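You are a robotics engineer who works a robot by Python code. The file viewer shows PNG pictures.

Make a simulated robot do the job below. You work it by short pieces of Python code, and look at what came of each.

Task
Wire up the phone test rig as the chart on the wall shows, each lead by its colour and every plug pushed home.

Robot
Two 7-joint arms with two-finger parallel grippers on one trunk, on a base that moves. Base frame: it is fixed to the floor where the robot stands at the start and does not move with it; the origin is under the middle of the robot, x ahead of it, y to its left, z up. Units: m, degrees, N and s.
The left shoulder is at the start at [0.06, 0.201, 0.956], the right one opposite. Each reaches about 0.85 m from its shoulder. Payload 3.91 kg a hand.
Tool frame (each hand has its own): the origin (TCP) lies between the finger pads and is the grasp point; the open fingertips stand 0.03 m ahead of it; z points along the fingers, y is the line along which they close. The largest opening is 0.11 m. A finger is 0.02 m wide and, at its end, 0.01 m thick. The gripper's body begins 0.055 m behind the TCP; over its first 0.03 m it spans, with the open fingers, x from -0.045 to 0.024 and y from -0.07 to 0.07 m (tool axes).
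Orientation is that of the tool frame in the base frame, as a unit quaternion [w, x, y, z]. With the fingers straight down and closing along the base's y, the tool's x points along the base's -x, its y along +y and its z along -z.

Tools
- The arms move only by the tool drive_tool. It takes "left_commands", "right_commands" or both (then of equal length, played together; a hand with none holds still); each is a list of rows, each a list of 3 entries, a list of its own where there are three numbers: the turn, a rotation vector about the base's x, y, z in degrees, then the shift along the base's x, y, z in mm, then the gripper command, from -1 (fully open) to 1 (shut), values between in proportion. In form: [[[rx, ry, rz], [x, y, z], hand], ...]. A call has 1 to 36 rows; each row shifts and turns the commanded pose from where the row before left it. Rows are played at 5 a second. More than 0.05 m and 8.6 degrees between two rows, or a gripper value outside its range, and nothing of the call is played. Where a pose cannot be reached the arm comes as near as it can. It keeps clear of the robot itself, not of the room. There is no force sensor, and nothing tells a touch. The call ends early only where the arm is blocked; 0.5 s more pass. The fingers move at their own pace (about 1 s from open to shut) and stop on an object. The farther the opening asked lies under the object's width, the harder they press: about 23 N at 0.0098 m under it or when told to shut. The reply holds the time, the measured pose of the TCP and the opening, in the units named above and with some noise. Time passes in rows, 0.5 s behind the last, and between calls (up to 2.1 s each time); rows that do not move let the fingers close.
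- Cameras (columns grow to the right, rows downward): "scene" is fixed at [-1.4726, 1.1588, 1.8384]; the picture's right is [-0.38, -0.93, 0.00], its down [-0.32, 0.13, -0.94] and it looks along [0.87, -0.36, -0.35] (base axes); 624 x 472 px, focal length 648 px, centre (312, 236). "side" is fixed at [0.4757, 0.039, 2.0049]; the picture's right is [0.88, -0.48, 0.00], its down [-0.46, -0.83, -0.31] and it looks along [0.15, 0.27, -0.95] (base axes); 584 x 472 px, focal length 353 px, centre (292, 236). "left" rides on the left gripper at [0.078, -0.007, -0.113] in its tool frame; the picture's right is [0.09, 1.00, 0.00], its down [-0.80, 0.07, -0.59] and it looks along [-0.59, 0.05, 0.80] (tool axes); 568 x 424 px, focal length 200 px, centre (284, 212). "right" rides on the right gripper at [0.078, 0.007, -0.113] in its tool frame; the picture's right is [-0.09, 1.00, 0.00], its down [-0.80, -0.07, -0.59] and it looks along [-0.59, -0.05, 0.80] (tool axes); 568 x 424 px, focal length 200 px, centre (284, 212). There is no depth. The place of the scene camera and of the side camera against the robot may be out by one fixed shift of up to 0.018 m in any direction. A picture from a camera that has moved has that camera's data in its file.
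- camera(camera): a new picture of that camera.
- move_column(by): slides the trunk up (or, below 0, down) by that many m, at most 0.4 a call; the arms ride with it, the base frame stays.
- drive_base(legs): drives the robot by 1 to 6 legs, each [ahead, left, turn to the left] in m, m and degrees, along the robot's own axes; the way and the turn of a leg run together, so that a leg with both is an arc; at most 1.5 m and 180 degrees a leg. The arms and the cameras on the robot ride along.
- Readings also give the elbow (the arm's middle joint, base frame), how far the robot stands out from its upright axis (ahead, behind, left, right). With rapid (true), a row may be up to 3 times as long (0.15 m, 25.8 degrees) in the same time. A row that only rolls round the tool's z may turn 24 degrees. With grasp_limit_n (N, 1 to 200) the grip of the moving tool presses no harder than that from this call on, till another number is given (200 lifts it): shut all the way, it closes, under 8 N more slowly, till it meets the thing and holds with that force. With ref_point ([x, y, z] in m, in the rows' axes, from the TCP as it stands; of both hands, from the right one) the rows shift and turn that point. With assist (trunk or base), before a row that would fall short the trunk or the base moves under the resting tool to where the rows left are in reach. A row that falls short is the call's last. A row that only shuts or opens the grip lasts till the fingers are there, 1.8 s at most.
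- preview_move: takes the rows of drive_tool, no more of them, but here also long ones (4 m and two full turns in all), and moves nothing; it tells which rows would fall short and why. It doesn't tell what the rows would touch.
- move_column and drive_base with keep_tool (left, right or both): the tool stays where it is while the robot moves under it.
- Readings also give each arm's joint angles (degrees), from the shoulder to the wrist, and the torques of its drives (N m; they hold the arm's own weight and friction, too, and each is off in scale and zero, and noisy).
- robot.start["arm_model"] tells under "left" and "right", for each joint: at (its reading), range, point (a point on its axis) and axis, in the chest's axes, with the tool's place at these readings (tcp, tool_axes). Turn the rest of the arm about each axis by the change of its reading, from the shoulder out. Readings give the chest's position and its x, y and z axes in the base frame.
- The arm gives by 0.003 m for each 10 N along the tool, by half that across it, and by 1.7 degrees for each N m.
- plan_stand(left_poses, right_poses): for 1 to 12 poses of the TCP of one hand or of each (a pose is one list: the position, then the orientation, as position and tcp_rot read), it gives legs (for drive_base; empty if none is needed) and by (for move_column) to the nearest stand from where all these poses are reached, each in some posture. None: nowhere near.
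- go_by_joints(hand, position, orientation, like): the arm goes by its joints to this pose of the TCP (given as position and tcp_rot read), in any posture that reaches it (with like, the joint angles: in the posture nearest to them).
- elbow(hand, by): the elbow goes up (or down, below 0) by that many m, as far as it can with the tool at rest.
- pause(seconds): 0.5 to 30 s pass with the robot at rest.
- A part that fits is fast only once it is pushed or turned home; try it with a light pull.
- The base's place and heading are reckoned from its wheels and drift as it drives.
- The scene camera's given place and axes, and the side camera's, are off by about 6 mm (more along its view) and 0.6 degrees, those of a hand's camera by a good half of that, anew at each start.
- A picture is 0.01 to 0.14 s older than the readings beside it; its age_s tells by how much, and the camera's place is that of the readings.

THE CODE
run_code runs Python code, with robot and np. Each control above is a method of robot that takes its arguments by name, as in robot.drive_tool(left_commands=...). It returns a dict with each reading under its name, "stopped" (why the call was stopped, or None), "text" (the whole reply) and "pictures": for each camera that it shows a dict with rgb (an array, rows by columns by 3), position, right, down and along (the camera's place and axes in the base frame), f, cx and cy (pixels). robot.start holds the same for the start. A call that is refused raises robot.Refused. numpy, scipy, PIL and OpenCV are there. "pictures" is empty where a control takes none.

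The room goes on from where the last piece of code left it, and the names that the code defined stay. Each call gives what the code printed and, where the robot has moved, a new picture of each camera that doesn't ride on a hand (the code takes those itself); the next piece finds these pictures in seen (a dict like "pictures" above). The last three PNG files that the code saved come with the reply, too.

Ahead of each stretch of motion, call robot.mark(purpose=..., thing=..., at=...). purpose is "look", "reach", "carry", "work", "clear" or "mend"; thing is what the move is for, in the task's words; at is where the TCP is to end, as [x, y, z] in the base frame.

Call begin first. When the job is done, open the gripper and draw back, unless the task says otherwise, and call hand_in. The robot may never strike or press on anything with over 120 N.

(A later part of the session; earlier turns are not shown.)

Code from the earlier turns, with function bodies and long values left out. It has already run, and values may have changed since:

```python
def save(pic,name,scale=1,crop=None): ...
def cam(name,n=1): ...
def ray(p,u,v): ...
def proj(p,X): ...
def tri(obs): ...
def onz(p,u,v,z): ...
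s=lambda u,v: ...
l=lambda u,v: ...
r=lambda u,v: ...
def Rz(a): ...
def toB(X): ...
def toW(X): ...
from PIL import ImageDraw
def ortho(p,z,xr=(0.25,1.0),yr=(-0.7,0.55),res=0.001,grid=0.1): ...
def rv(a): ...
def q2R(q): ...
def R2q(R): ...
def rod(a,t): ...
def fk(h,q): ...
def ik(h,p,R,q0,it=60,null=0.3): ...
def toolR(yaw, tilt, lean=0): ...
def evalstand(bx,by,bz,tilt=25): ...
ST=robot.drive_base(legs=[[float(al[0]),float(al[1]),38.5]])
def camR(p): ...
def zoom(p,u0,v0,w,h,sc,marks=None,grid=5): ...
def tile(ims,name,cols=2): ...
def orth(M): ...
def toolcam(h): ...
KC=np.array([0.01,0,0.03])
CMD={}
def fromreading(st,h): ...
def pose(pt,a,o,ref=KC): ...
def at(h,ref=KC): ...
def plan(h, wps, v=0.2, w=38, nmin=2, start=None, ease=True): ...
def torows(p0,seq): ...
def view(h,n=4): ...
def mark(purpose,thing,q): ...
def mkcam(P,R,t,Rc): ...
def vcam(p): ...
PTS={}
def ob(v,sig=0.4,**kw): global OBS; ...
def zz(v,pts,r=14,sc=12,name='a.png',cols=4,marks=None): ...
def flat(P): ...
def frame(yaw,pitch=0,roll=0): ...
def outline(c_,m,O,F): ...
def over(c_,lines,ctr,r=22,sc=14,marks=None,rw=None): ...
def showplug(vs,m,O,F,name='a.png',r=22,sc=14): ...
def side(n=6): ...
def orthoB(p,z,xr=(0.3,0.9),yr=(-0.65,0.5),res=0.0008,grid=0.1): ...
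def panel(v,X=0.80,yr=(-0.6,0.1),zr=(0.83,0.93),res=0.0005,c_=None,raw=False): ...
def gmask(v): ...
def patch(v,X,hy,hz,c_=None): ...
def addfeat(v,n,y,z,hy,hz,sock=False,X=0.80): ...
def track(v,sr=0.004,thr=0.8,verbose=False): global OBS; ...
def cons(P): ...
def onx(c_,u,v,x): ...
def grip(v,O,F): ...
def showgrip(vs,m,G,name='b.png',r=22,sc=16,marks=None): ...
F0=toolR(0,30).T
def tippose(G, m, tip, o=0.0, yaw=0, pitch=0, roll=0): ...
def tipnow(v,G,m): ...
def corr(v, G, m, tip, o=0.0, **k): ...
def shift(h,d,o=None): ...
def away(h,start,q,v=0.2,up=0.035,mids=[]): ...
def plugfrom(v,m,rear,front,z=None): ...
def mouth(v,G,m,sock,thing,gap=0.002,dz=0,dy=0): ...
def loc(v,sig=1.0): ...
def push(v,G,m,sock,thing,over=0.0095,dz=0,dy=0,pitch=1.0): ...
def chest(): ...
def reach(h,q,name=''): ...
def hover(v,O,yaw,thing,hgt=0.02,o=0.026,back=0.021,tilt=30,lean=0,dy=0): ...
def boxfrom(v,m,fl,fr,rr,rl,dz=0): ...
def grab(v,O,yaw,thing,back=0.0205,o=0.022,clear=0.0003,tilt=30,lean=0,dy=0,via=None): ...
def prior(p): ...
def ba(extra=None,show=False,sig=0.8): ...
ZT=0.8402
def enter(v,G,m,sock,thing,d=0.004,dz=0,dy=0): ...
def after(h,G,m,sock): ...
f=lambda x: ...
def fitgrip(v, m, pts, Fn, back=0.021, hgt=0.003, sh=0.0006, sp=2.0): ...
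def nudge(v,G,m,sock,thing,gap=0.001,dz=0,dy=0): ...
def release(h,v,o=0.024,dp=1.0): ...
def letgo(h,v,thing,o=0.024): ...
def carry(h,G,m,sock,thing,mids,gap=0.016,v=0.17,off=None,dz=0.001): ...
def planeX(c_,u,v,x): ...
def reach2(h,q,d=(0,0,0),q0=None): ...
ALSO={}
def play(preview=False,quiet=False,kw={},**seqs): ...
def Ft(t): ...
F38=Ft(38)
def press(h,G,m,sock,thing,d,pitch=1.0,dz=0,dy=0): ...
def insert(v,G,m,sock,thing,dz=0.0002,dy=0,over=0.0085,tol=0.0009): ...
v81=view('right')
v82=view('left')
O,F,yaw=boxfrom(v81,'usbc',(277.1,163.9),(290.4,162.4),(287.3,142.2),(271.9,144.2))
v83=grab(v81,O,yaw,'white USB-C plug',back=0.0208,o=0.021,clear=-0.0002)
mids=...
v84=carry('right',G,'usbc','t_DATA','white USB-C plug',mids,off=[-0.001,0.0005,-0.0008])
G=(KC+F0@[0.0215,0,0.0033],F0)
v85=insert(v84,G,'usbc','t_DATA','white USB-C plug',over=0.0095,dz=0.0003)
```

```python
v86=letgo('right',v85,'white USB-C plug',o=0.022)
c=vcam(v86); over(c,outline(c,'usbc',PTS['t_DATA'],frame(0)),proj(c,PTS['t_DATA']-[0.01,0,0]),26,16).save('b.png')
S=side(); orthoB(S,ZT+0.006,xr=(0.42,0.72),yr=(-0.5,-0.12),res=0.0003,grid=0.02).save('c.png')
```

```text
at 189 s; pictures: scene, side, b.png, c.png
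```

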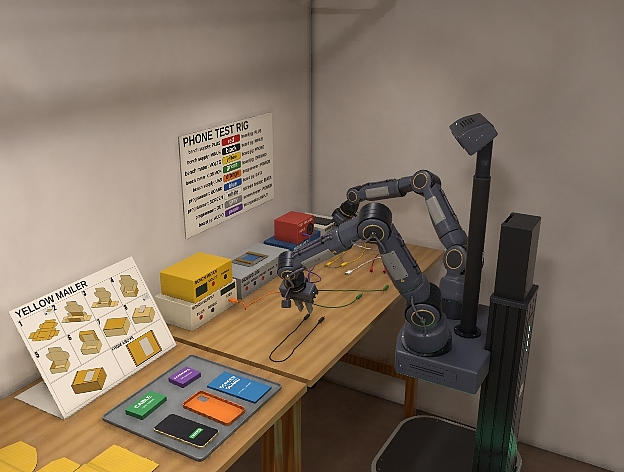

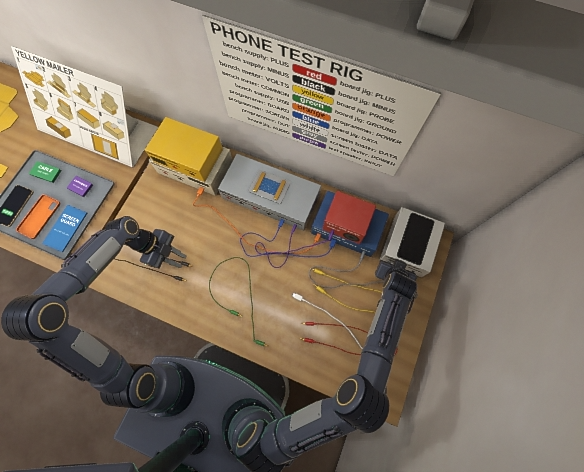

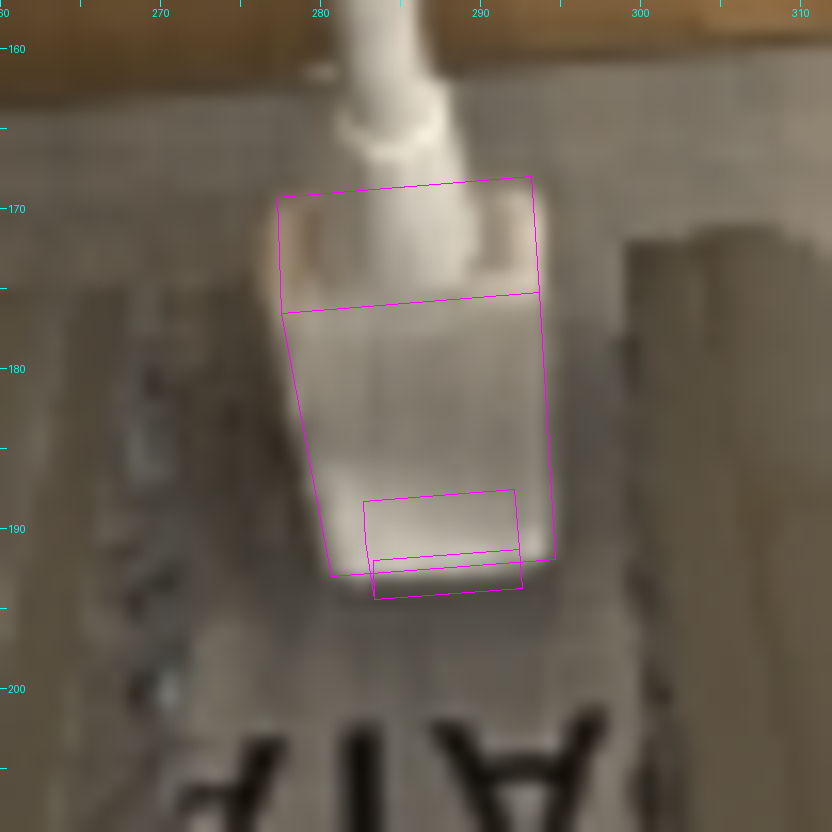

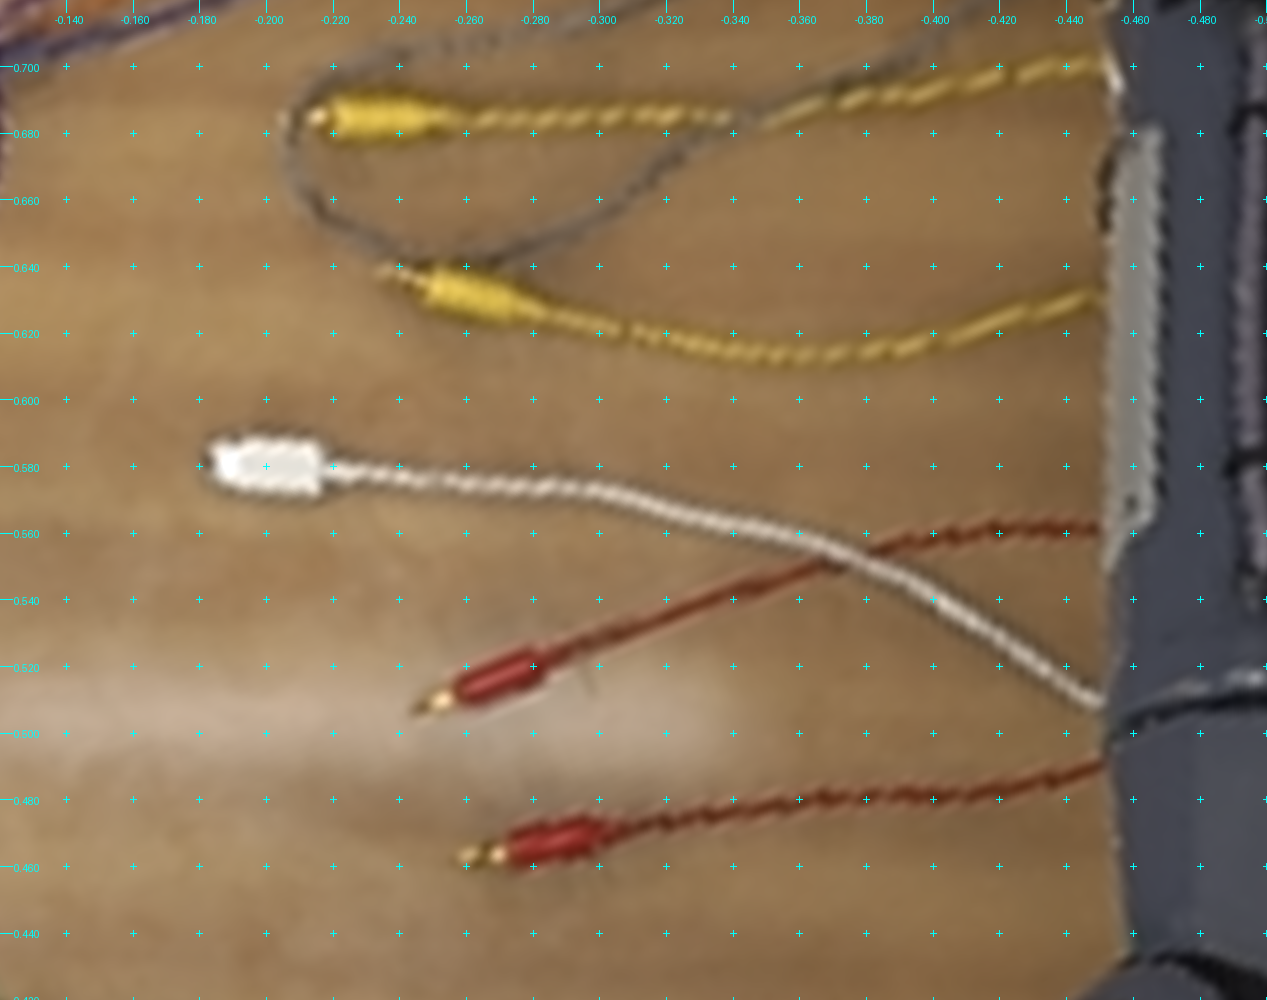

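```python
q=pose([0.5795,-0.217,ZT+0.03],[88,38],0.027); reach('right',q)
mark('reach','white USB-A plug',q)
play(right=away('right',CMD['right'],q,v=0.22,up=0.045,mids=[pose([0.67,-0.36,0.93],[40,34],0.025),pose([0.59,-0.235,0.90],[82,38],0.027)]))
v87=view('right'); print(track(v87)); loc(v87); save(v87,'a.png',2)
zoom(v87,255,130,60,60,14).save('b.png')
```

```text
right err 0.000 margin 55 [ 40.  37.  52.  97. -13.  56. -77.] elbow [ 0.32 -0.5   1.16]
right n 18 t 193.6 K [ 0.5795 -0.217   0.8702] err mm [-1.4  0.2  1.4] deg [-0.18 -0.04 -0.19] open 0.0258 q [36.6, 34.1, 45.1, 97.4, -7.0, 54.9, -81.5] tq [-3.1, -18.76, 5.91, -4.44, 0.59, -0.22, -0.11]
3
at 194 s; pictures: scene, side, a.png, b.png
```

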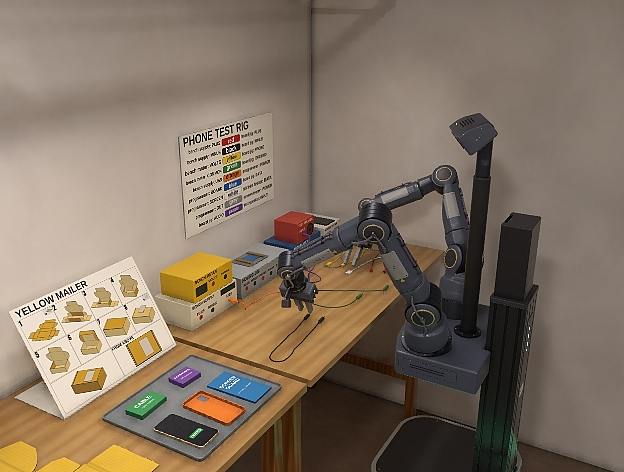

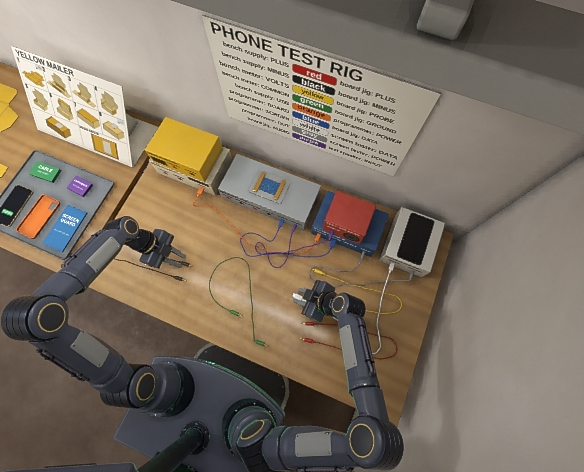

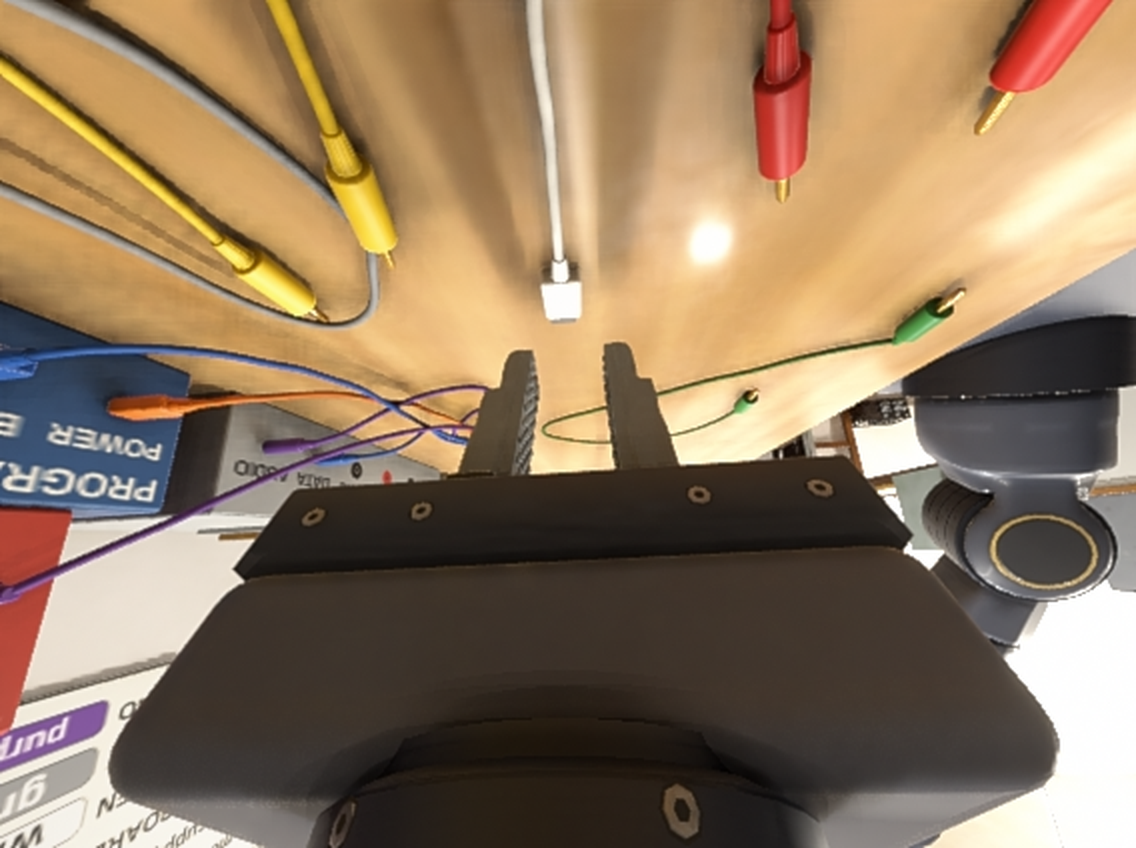

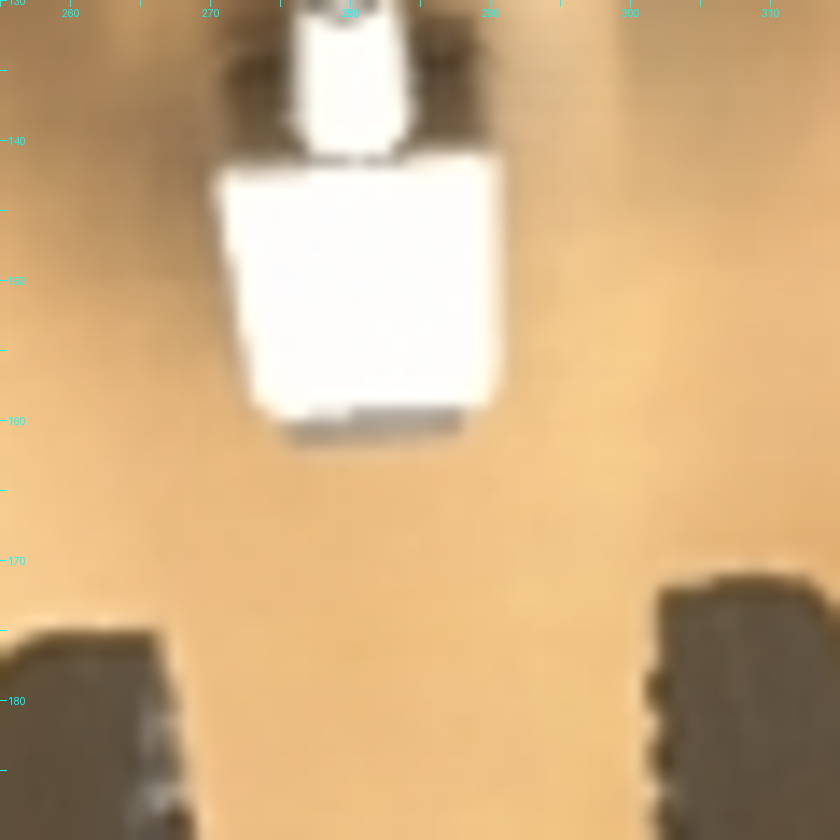

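```python
print(toB(ST['right_elbow']))
O,F,yaw=boxfrom(v87,'usba',(273.3,159.5),(290.2,158.7),(290.3,140.9),(270.6,142.1))
v88=grab(v87,O,yaw,'white USB-A plug',back=0.020,o=0.027,tilt=38,clear=-0.0002)
G=(KC+F38@[0.020,0,0.0036],F38)
showgrip([v88],'usba',G,r=26,sc=16)
```

```text
[ 0.3152 -0.4823  1.1805]
L 0.0255 w 0.0151 0.0151 yaw 85.3 [ 0.5823 -0.2012  0.8439]
right n 5 t 195.5 K [ 0.5808 -0.2193  0.8393] err mm [-2.1 -0.6  0.6] deg [ 0.14  0.01 -0.03] open 0.0151 q [37.5, 36.5, 43.1, 99.7, -8.0, 49.2, -81.7] tq [-2.43, -15.35, 3.93, -3.45, -0.01, -0.01, -0.15]
K [ 0.5797 -0.221   0.8397]
at 196 s; pictures: scene, side, b.png
```

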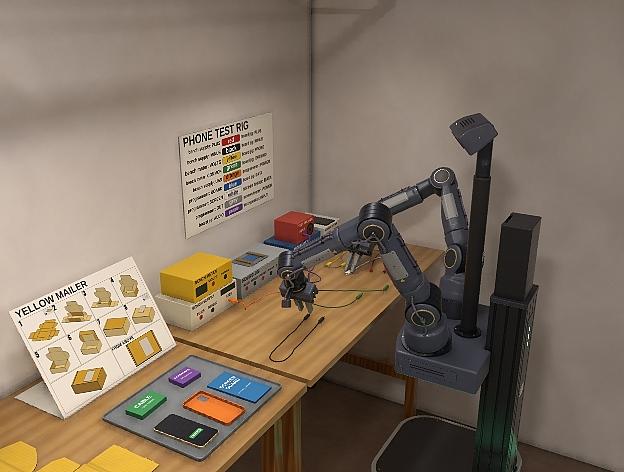

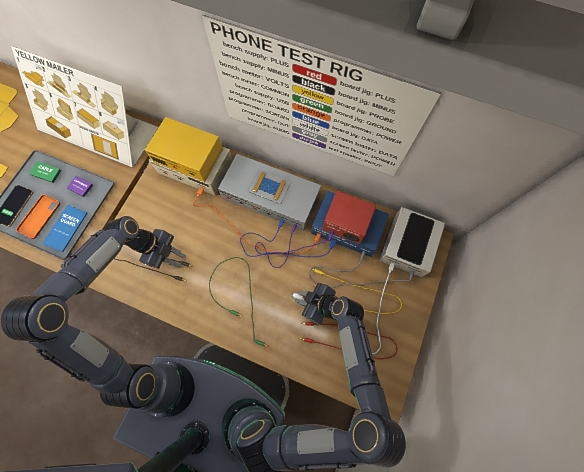

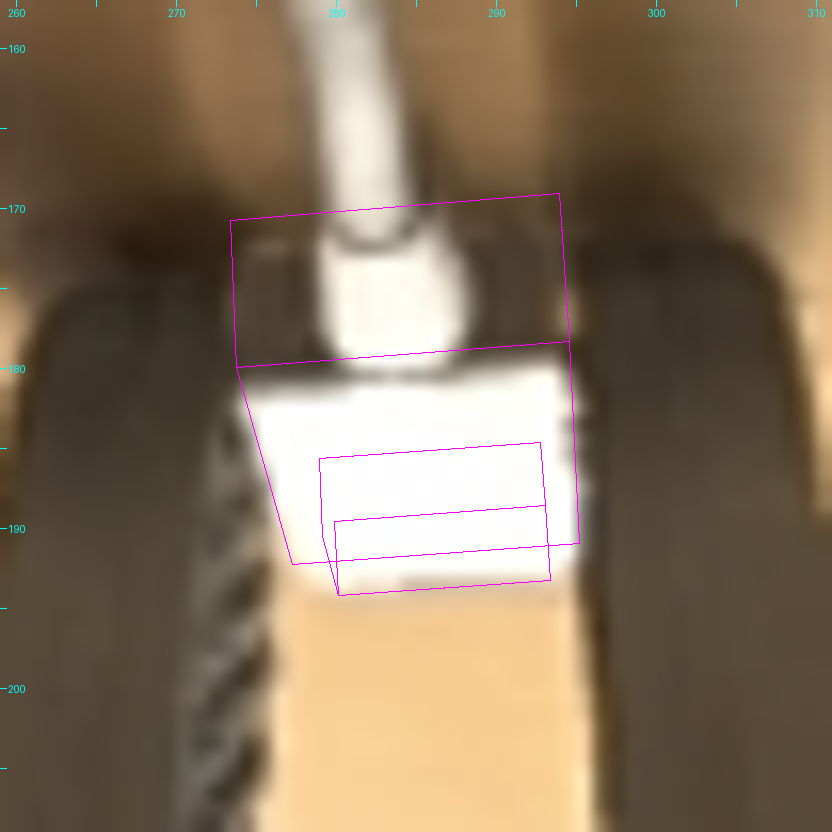

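```python
G=(KC+F38@[0.0225,0,0.0038],F38)
mids=[dict(pose([0.59,-0.228,0.885],[78,38],0),v=0.12),pose([0.67,-0.278,0.915],[38,38],0),pose([0.728,-0.302,0.895],[6,38],0)]
v89=carry('right',G,'usba','p_SCREEN','white USB-A plug',mids,off=[-0.001,0.0005,-0.0012])
```

```text
every row is in reach
right n 15 t 199.6 K [ 0.756  -0.3049  0.8686] err mm [-3.1 -0.7  0.8] deg [0.19 0.26 0.03] open 0.0151 q [-9.4, 35.6, -11.7, 88.1, -30.3, 20.8, 20.5] tq [-3.93, -19.43, 2.29, -6.55, 0.03, -0.53, -0.11]
feats 10 tip-socket mm [-17.36  -1.68   1.89] ang [-0.03 -0.2   0.18]
at 200 s; pictures: scene, side, b.png, a.png
```

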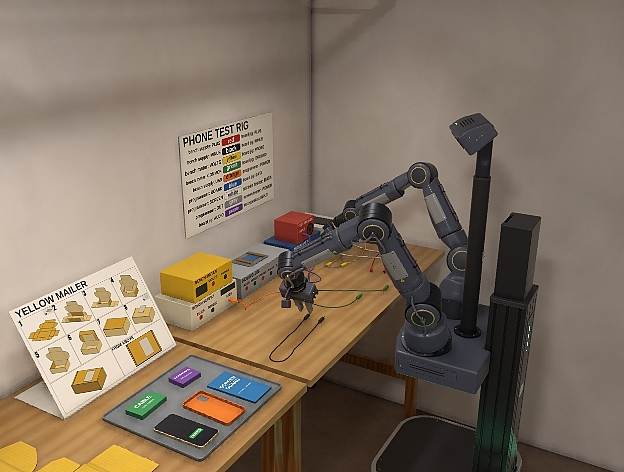

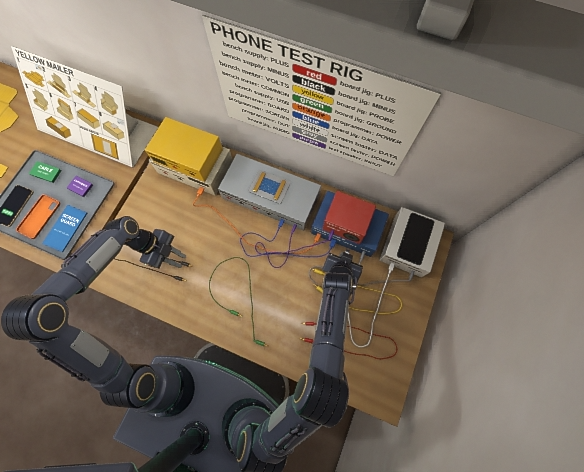

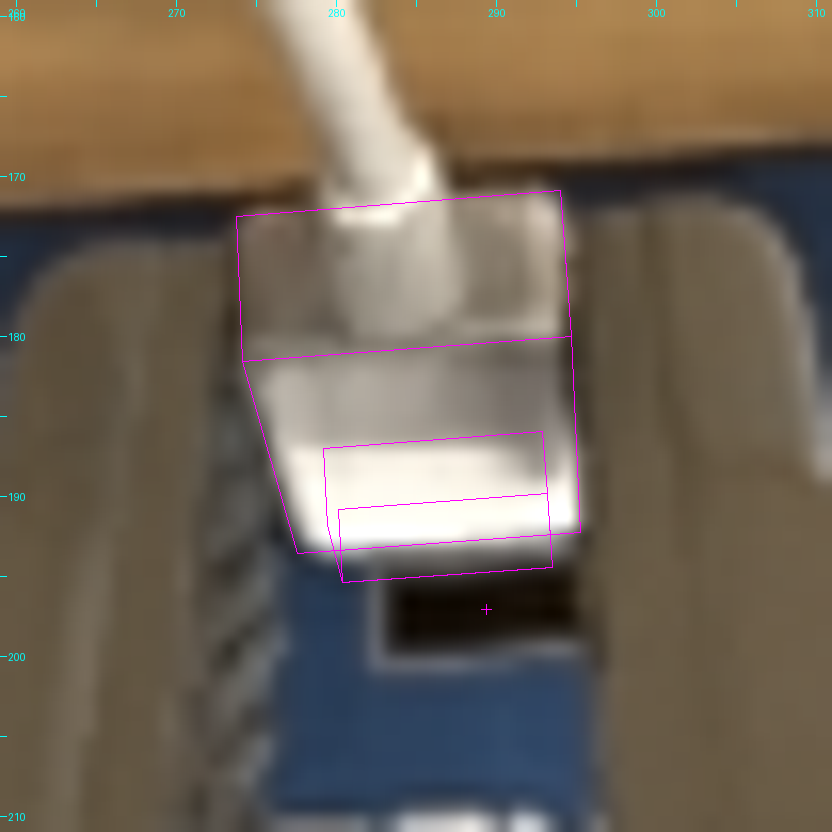

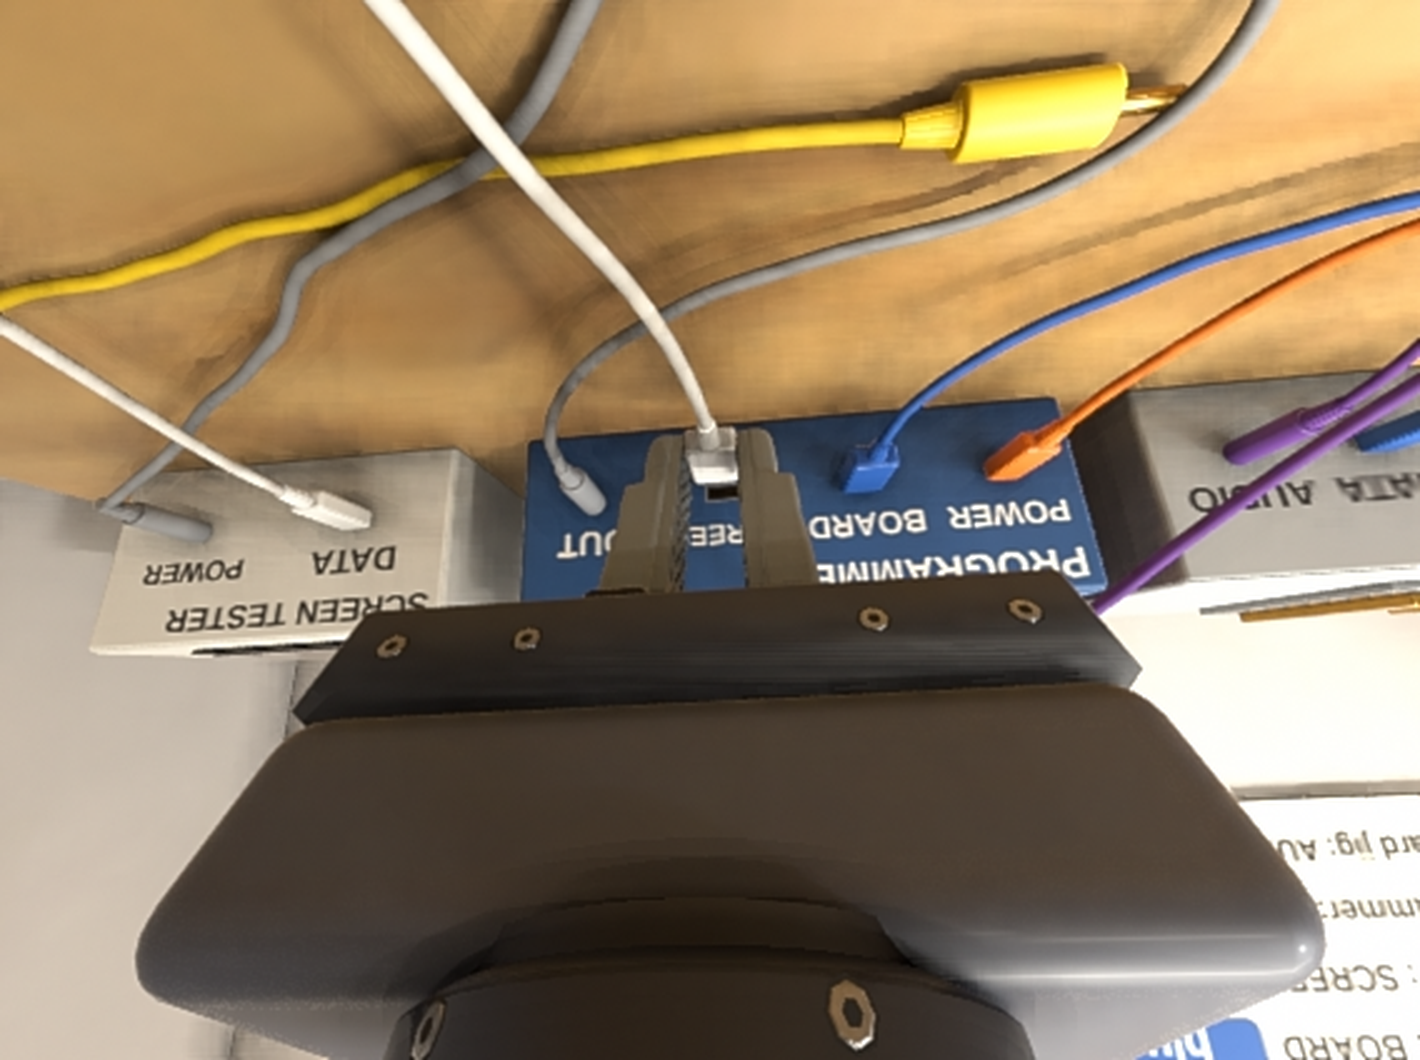

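```python
v90=insert(v89,G,'usba','p_SCREEN','white USB-A plug',over=0.009,dz=0.0002)
save(v90,'a.png',2)
```

```text
right n 3 t 200.5 K [ 0.7704 -0.3032  0.8669] err mm [-1.3 -1.2 -0.2] deg [0.19 0.26 0.03] open 0.0151 q [-8.6, 37.9, -10.7, 84.6, -29.6, 22.1, 19.7] tq [-4.24, -20.03, 2.18, -6.32, -0.02, -0.66, -0.08]
feats 9 tip-socket mm [-2.86  0.72 -0.46] ang [-0.05 -0.24  0.15]
right n 5 t 201.7 K [ 0.7912 -0.3037  0.8672] err mm [-12.2   0.6   0.7] deg [-0.13  1.64 -0.12] open 0.015 q [-7.7, 39.7, -9.6, 81.0, -28.9, 24.3, 18.5] tq [-4.63, -21.32, 2.51, -12.35, -0.44, -3.26, -0.1]
feats 9 rms 0.03 tip-socket mm [7.57 0.23 0.33] ang [-0.12 -0.63 -0.15] give mm [-11.8  -0.3   0.2]
at 202 s; pictures: scene, side, b.png, a.png
```

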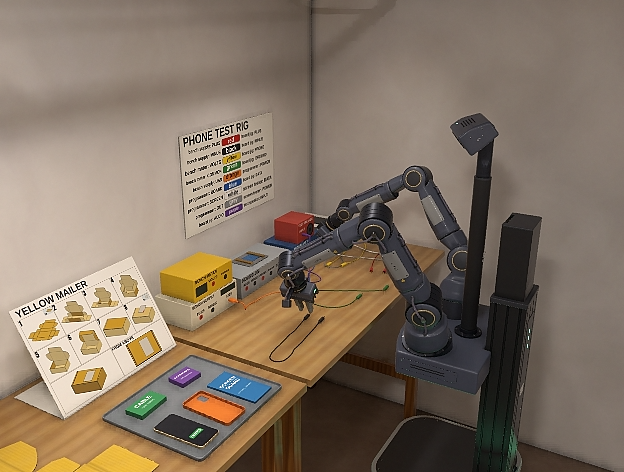

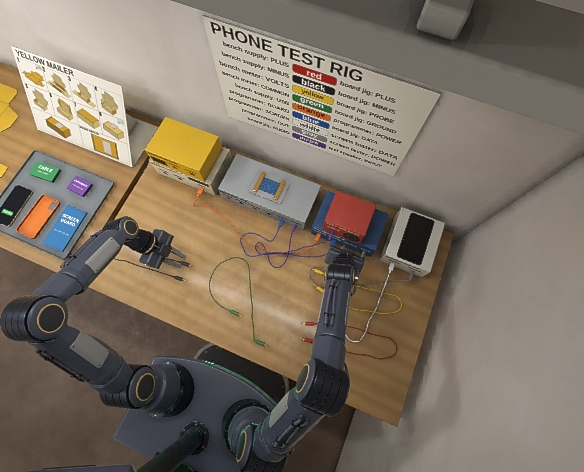

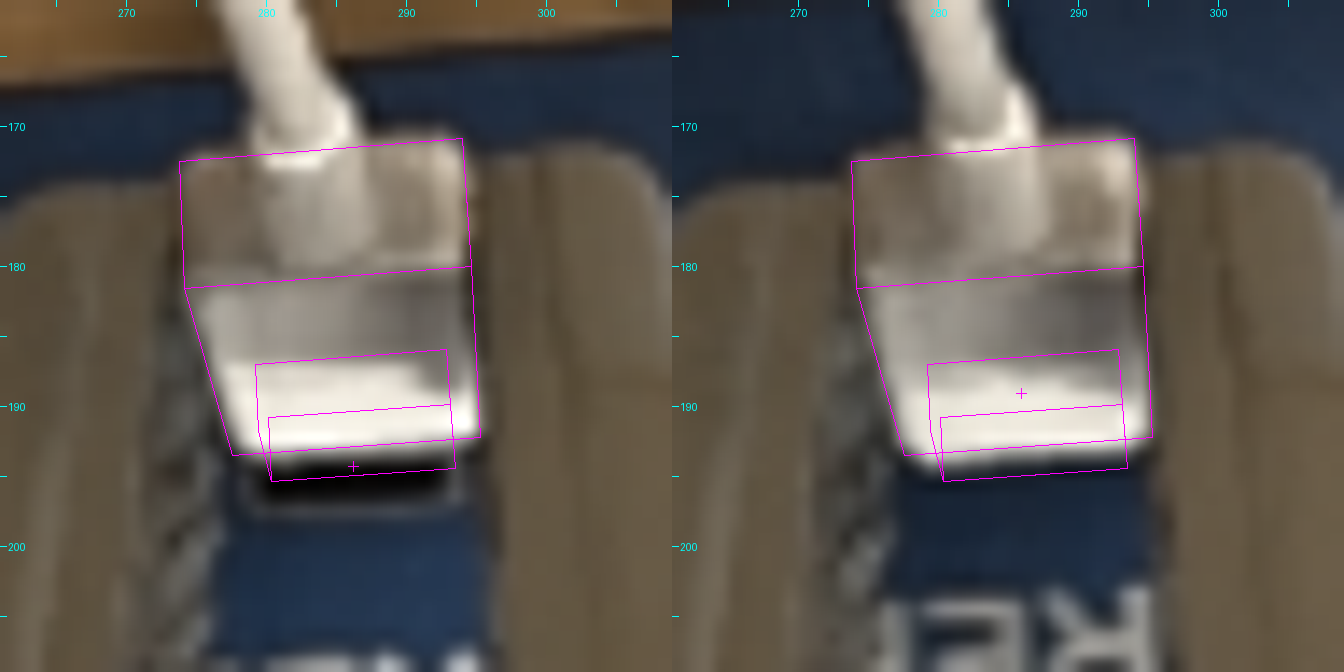

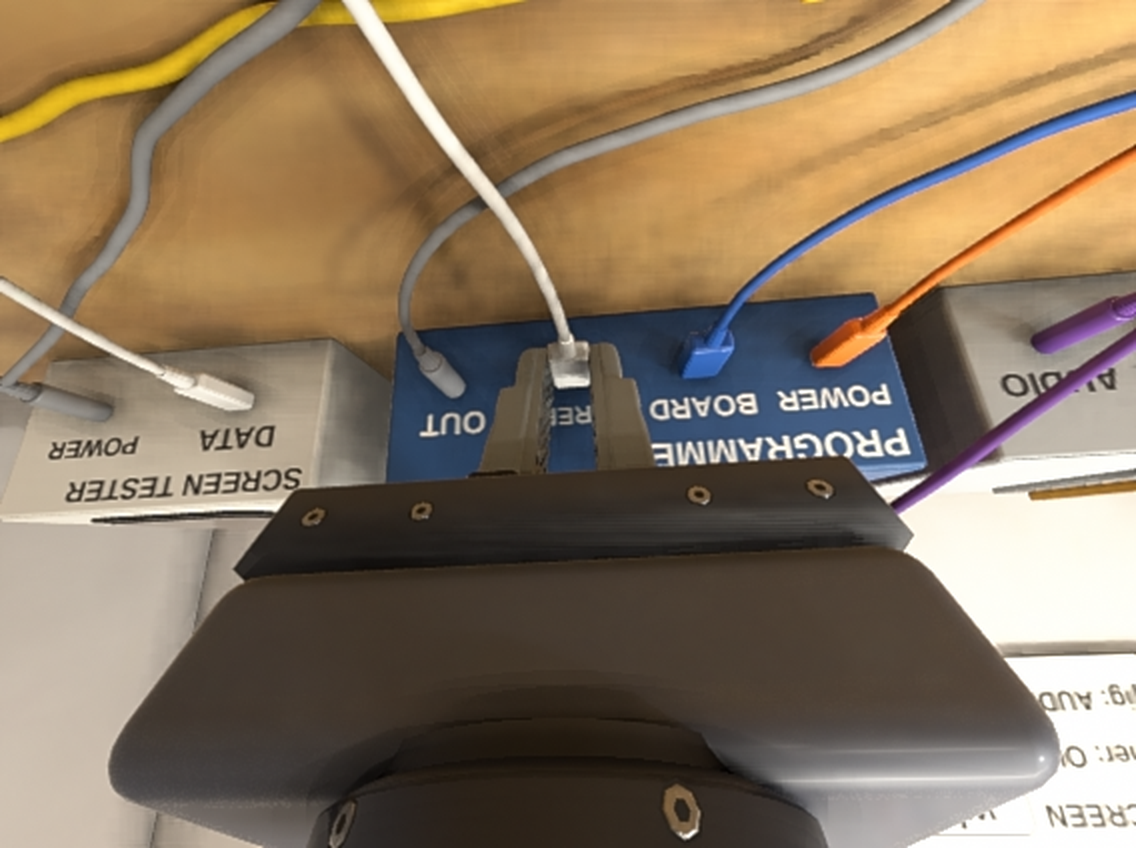

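```python
def seat(items,name='a.png',r=26,sc=9,cols=3,line=True):
    ims=[]
    for v,s,m in items:
        c=vcam(v); O=PTS[s]; 
        ol=outline(c,m,O,frame(0)) if line else []
        im=over(c,ol,proj(c,O-[0.008,0,0]),r,sc); ImageDraw.Draw(im).text((5,im.size[1]-14),'%s v%d'%(s,v['id']),fill=(255,255,0)); ims.append(im)
    tile(ims,name,cols)
it=[(v84,'p_BOARD','usba'),(v90,'p_BOARD','usba'),(v81,'p_BOARD','usba'),(v90,'t_DATA','usbc'),(v90,'t_POWER','barrel'),(v89,'j_AUDIO','audio')]
seat(it,'a.png'); seat(it,'b.png',line=False)
```

```text
at 202 s; pictures: a.png, b.png
```

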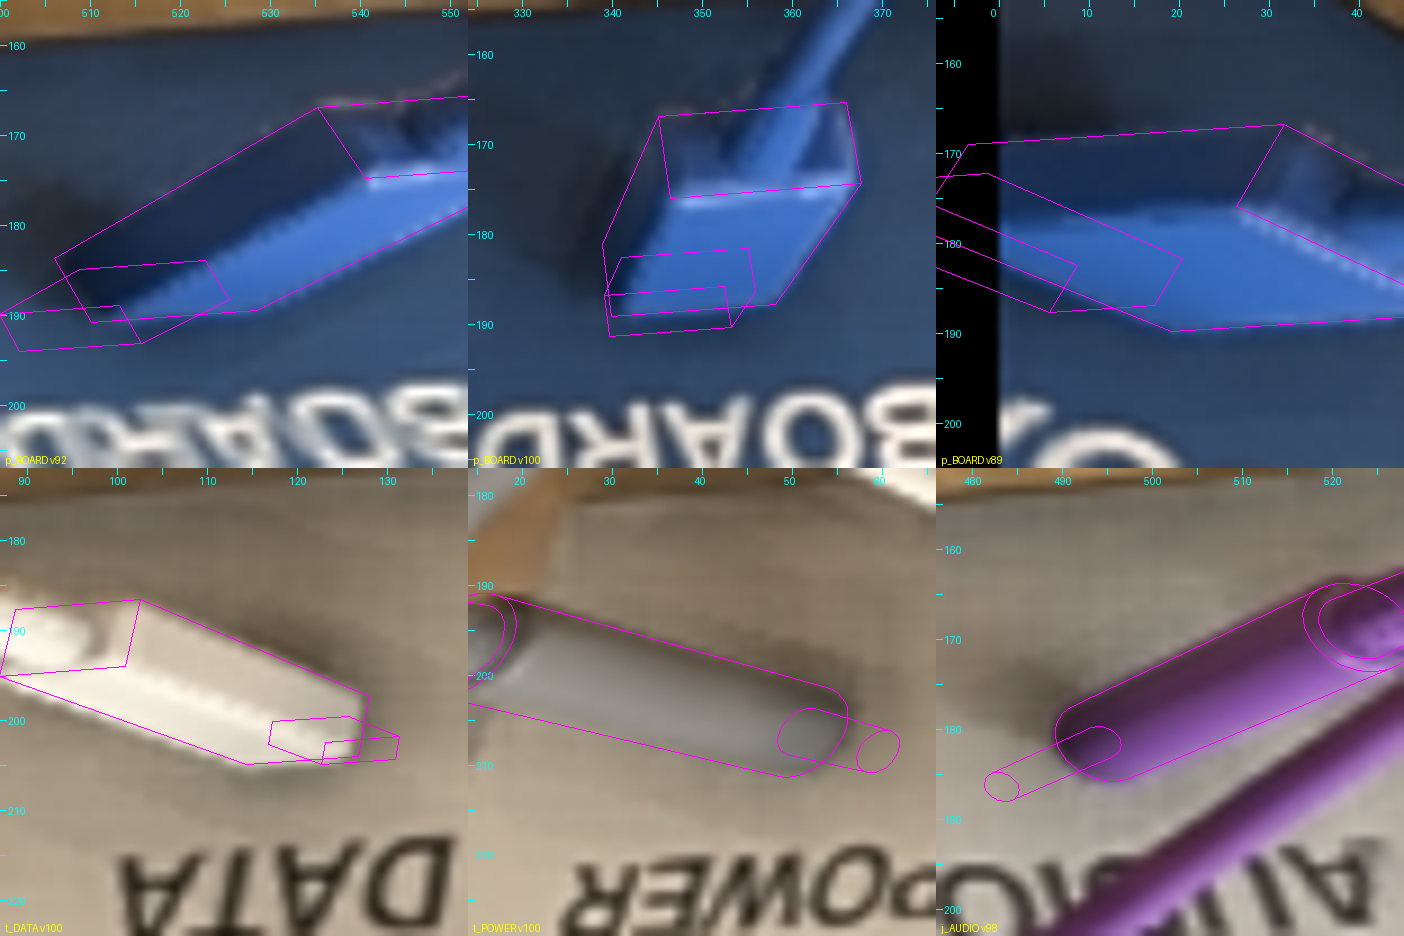

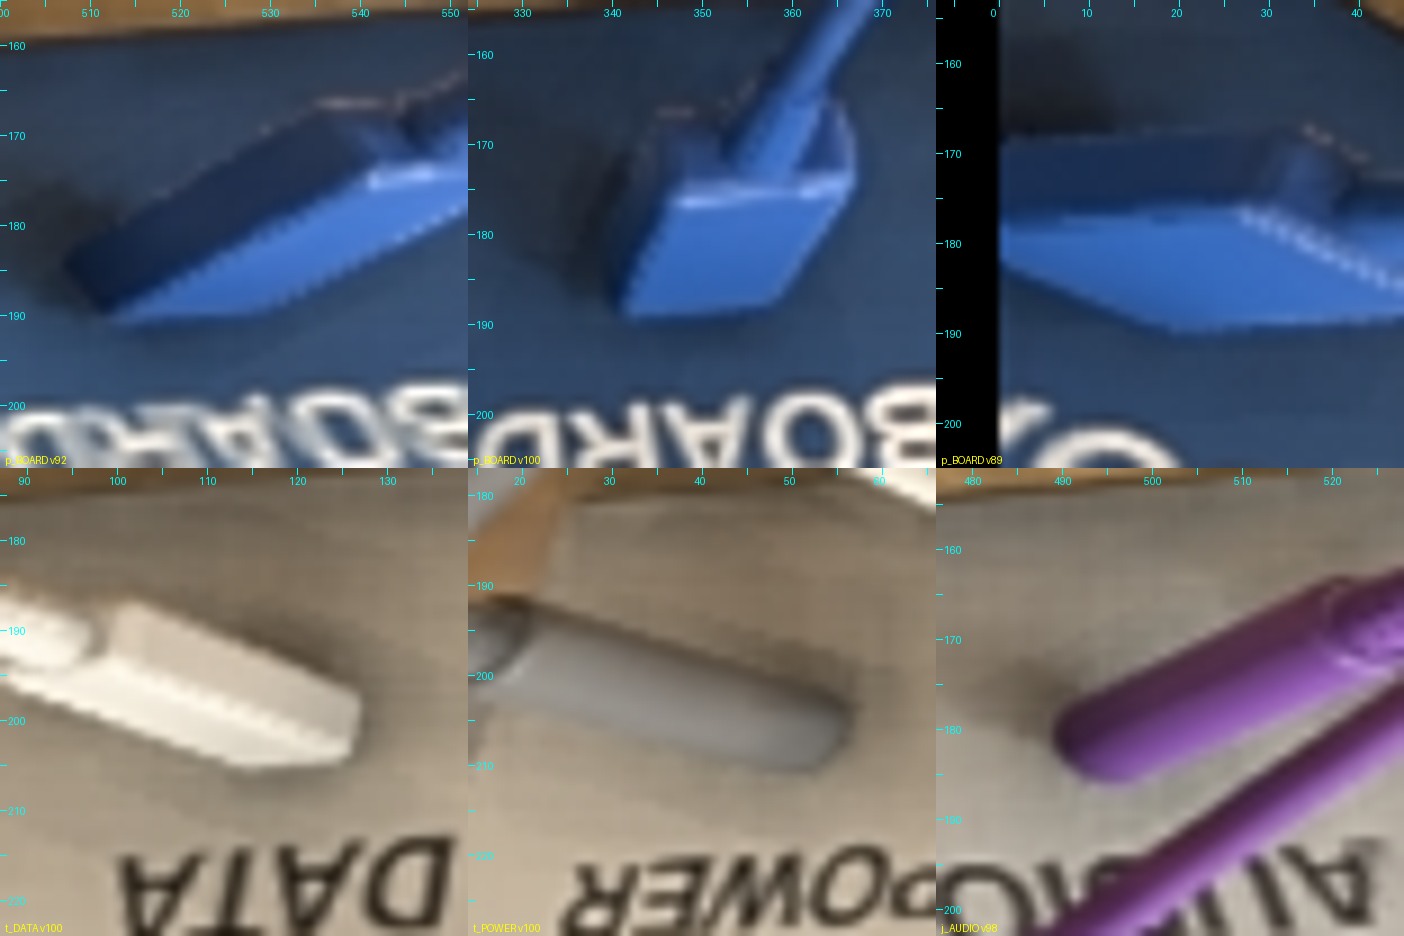

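```python
v91=letgo('right',v90,'white USB-A plug',o=0.027)
seat([(v91,'p_SCREEN','usba')],'b.png',sc=14,cols=1)
O,F,yaw=plugfrom(v82,'banana',(285.5,153.4),(283.6,171.2))
showplug([v82],'banana',O,F,name='c.png')
for nm,(a,b) in {'redA':((783,77),(781,165)),}.items():
    plugfrom(v87,'banana',np.array(a)/2,np.array(b)/2)
S=side(); orthoB(S,ZT+0.006,xr=(0.36,0.82),yr=(-0.62,0.0),res=0.0005,grid=0.05).save('a.png')
```

```text
len 0.0254 yaw -85.0 O [0.5362 0.1715 0.8457]
len 0.0249 yaw 110.1 O [ 0.5135 -0.2646  0.8457]
at 203 s; pictures: scene, side, b.png, c.png, a.png
```

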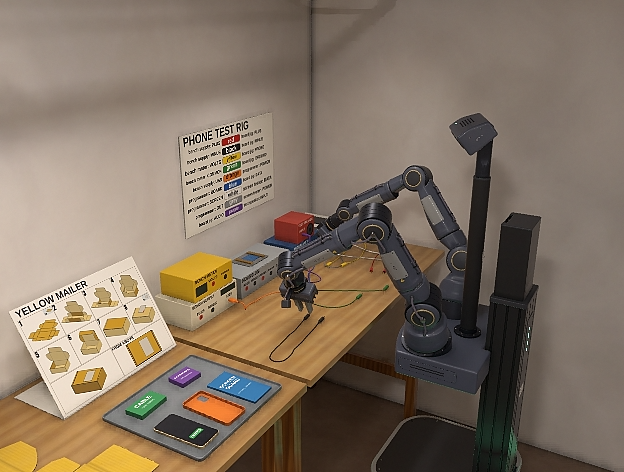

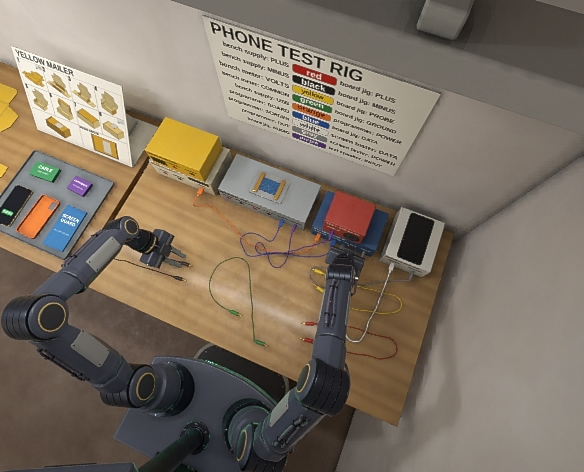

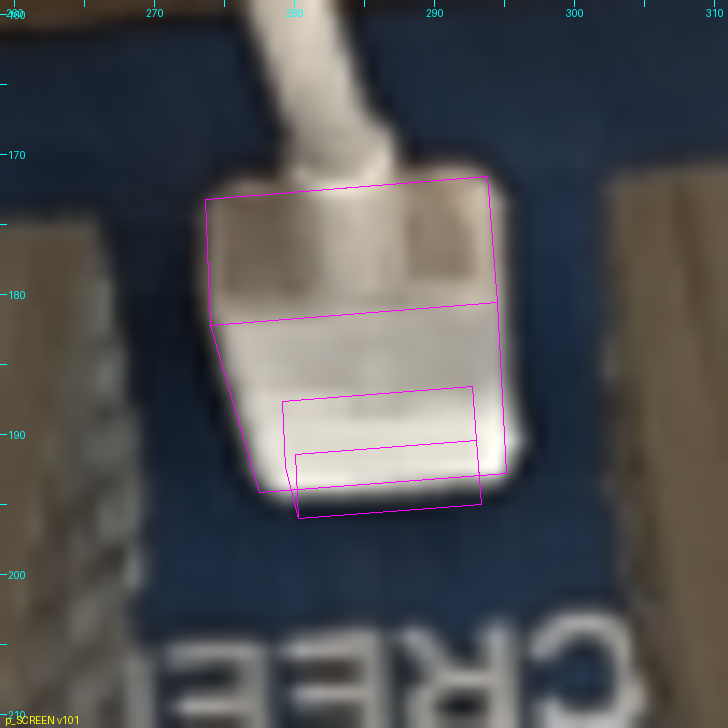

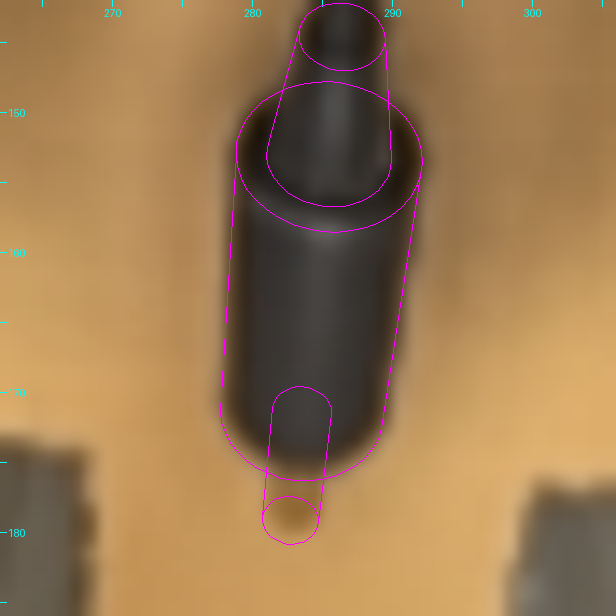

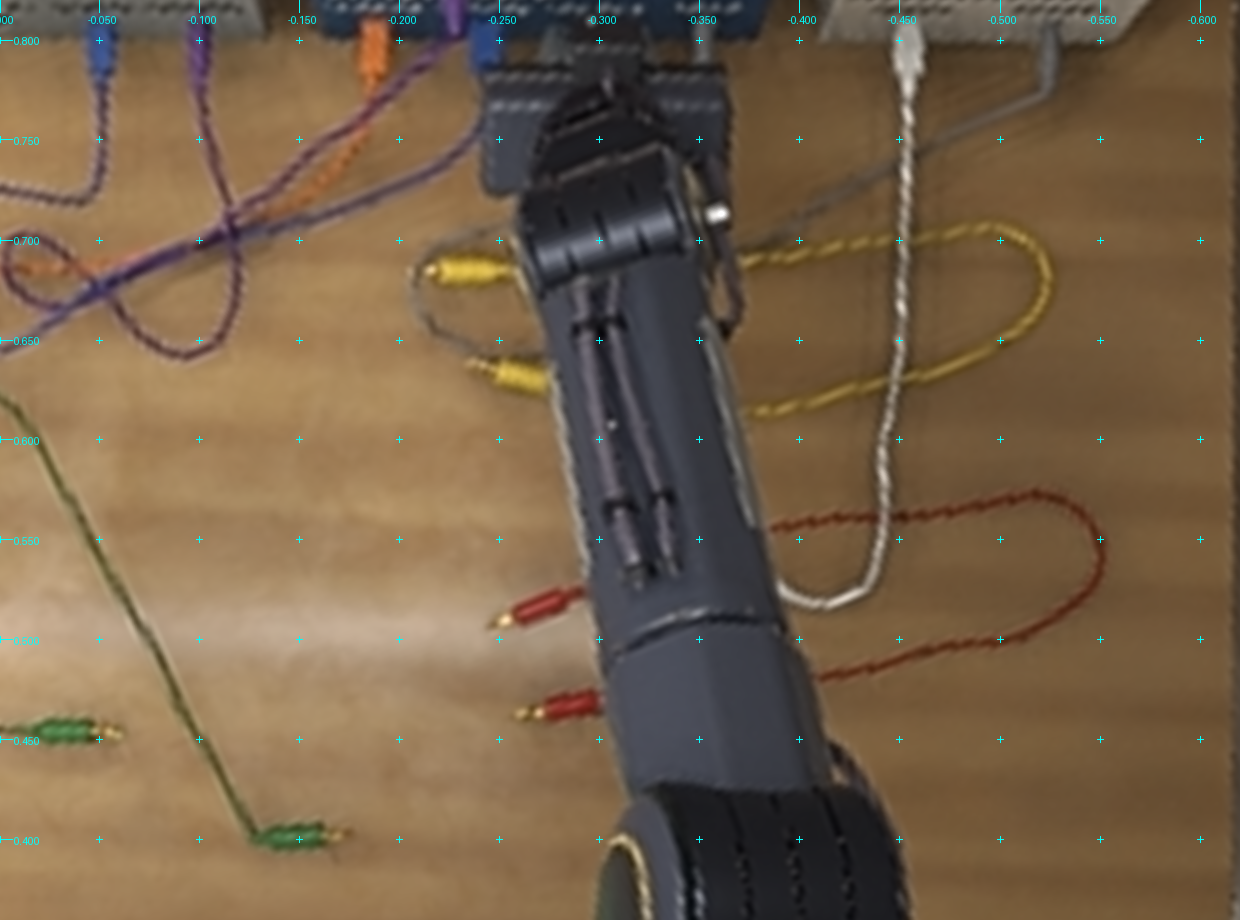

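```python
qR=pose([0.5205,-0.284,ZT+0.03],[110,30],0.024); reach('right',qR)
ALSO['right']=away('right',CMD['right'],qR,v=0.22,up=0.04,mids=[pose([0.64,-0.30,0.93],[45,35],0.025),pose([0.535,-0.287,0.90],[102,30],0.024)])
play(right=ALSO['right'],preview=True)
O,F,yaw=plugfrom(v82,'banana',(285.5,153.2),(283.6,170.8))
v92=grab(v82,O,yaw,'black plug',back=0.0208,o=0.024,clear=0.0)
G=(KC+F0@[0.0208,0,0.0053],F0)
showgrip([v92],'banana',G,r=26,sc=16)
v93=view('right'); print(track(v93)); loc(v93); save(v93,'a.png',2)
```

```text
right err 0.000 margin 43 [ 47.  33.  55.  98. -18.  72. -96.] elbow [ 0.29 -0.51  1.18]
21 every row is in reach
len 0.025 yaw -85.0 O [0.5361 0.1719 0.8457]
left n 21 t 207.3 K [0.5357 0.1913 0.8416] err mm [-1.6 -0.5 -0.6] deg [0.08 0.   0.02] open 0.0105 q [20.1, 21.7, -0.3, 100.7, 11.9, 59.2, -112.2] tq [-3.77, -11.72, 1.83, -5.01, 0.31, 0.11, 0.08]
right n 21 t 207.3 K [ 0.5205 -0.284   0.8702] err mm [-1.2 -0.6  0.7] deg [ 0.11 -0.13 -0.06] open 0.0251 q [37.4, 27.1, 38.6, 98.6, -8.7, 69.8, -104.9] tq [-3.07, -16.83, 4.92, -5.11, 0.51, 0.07, -0.04]
K [0.5352 0.1923 0.8415]
0
at 207 s; pictures: scene, side, b.png, a.png
```

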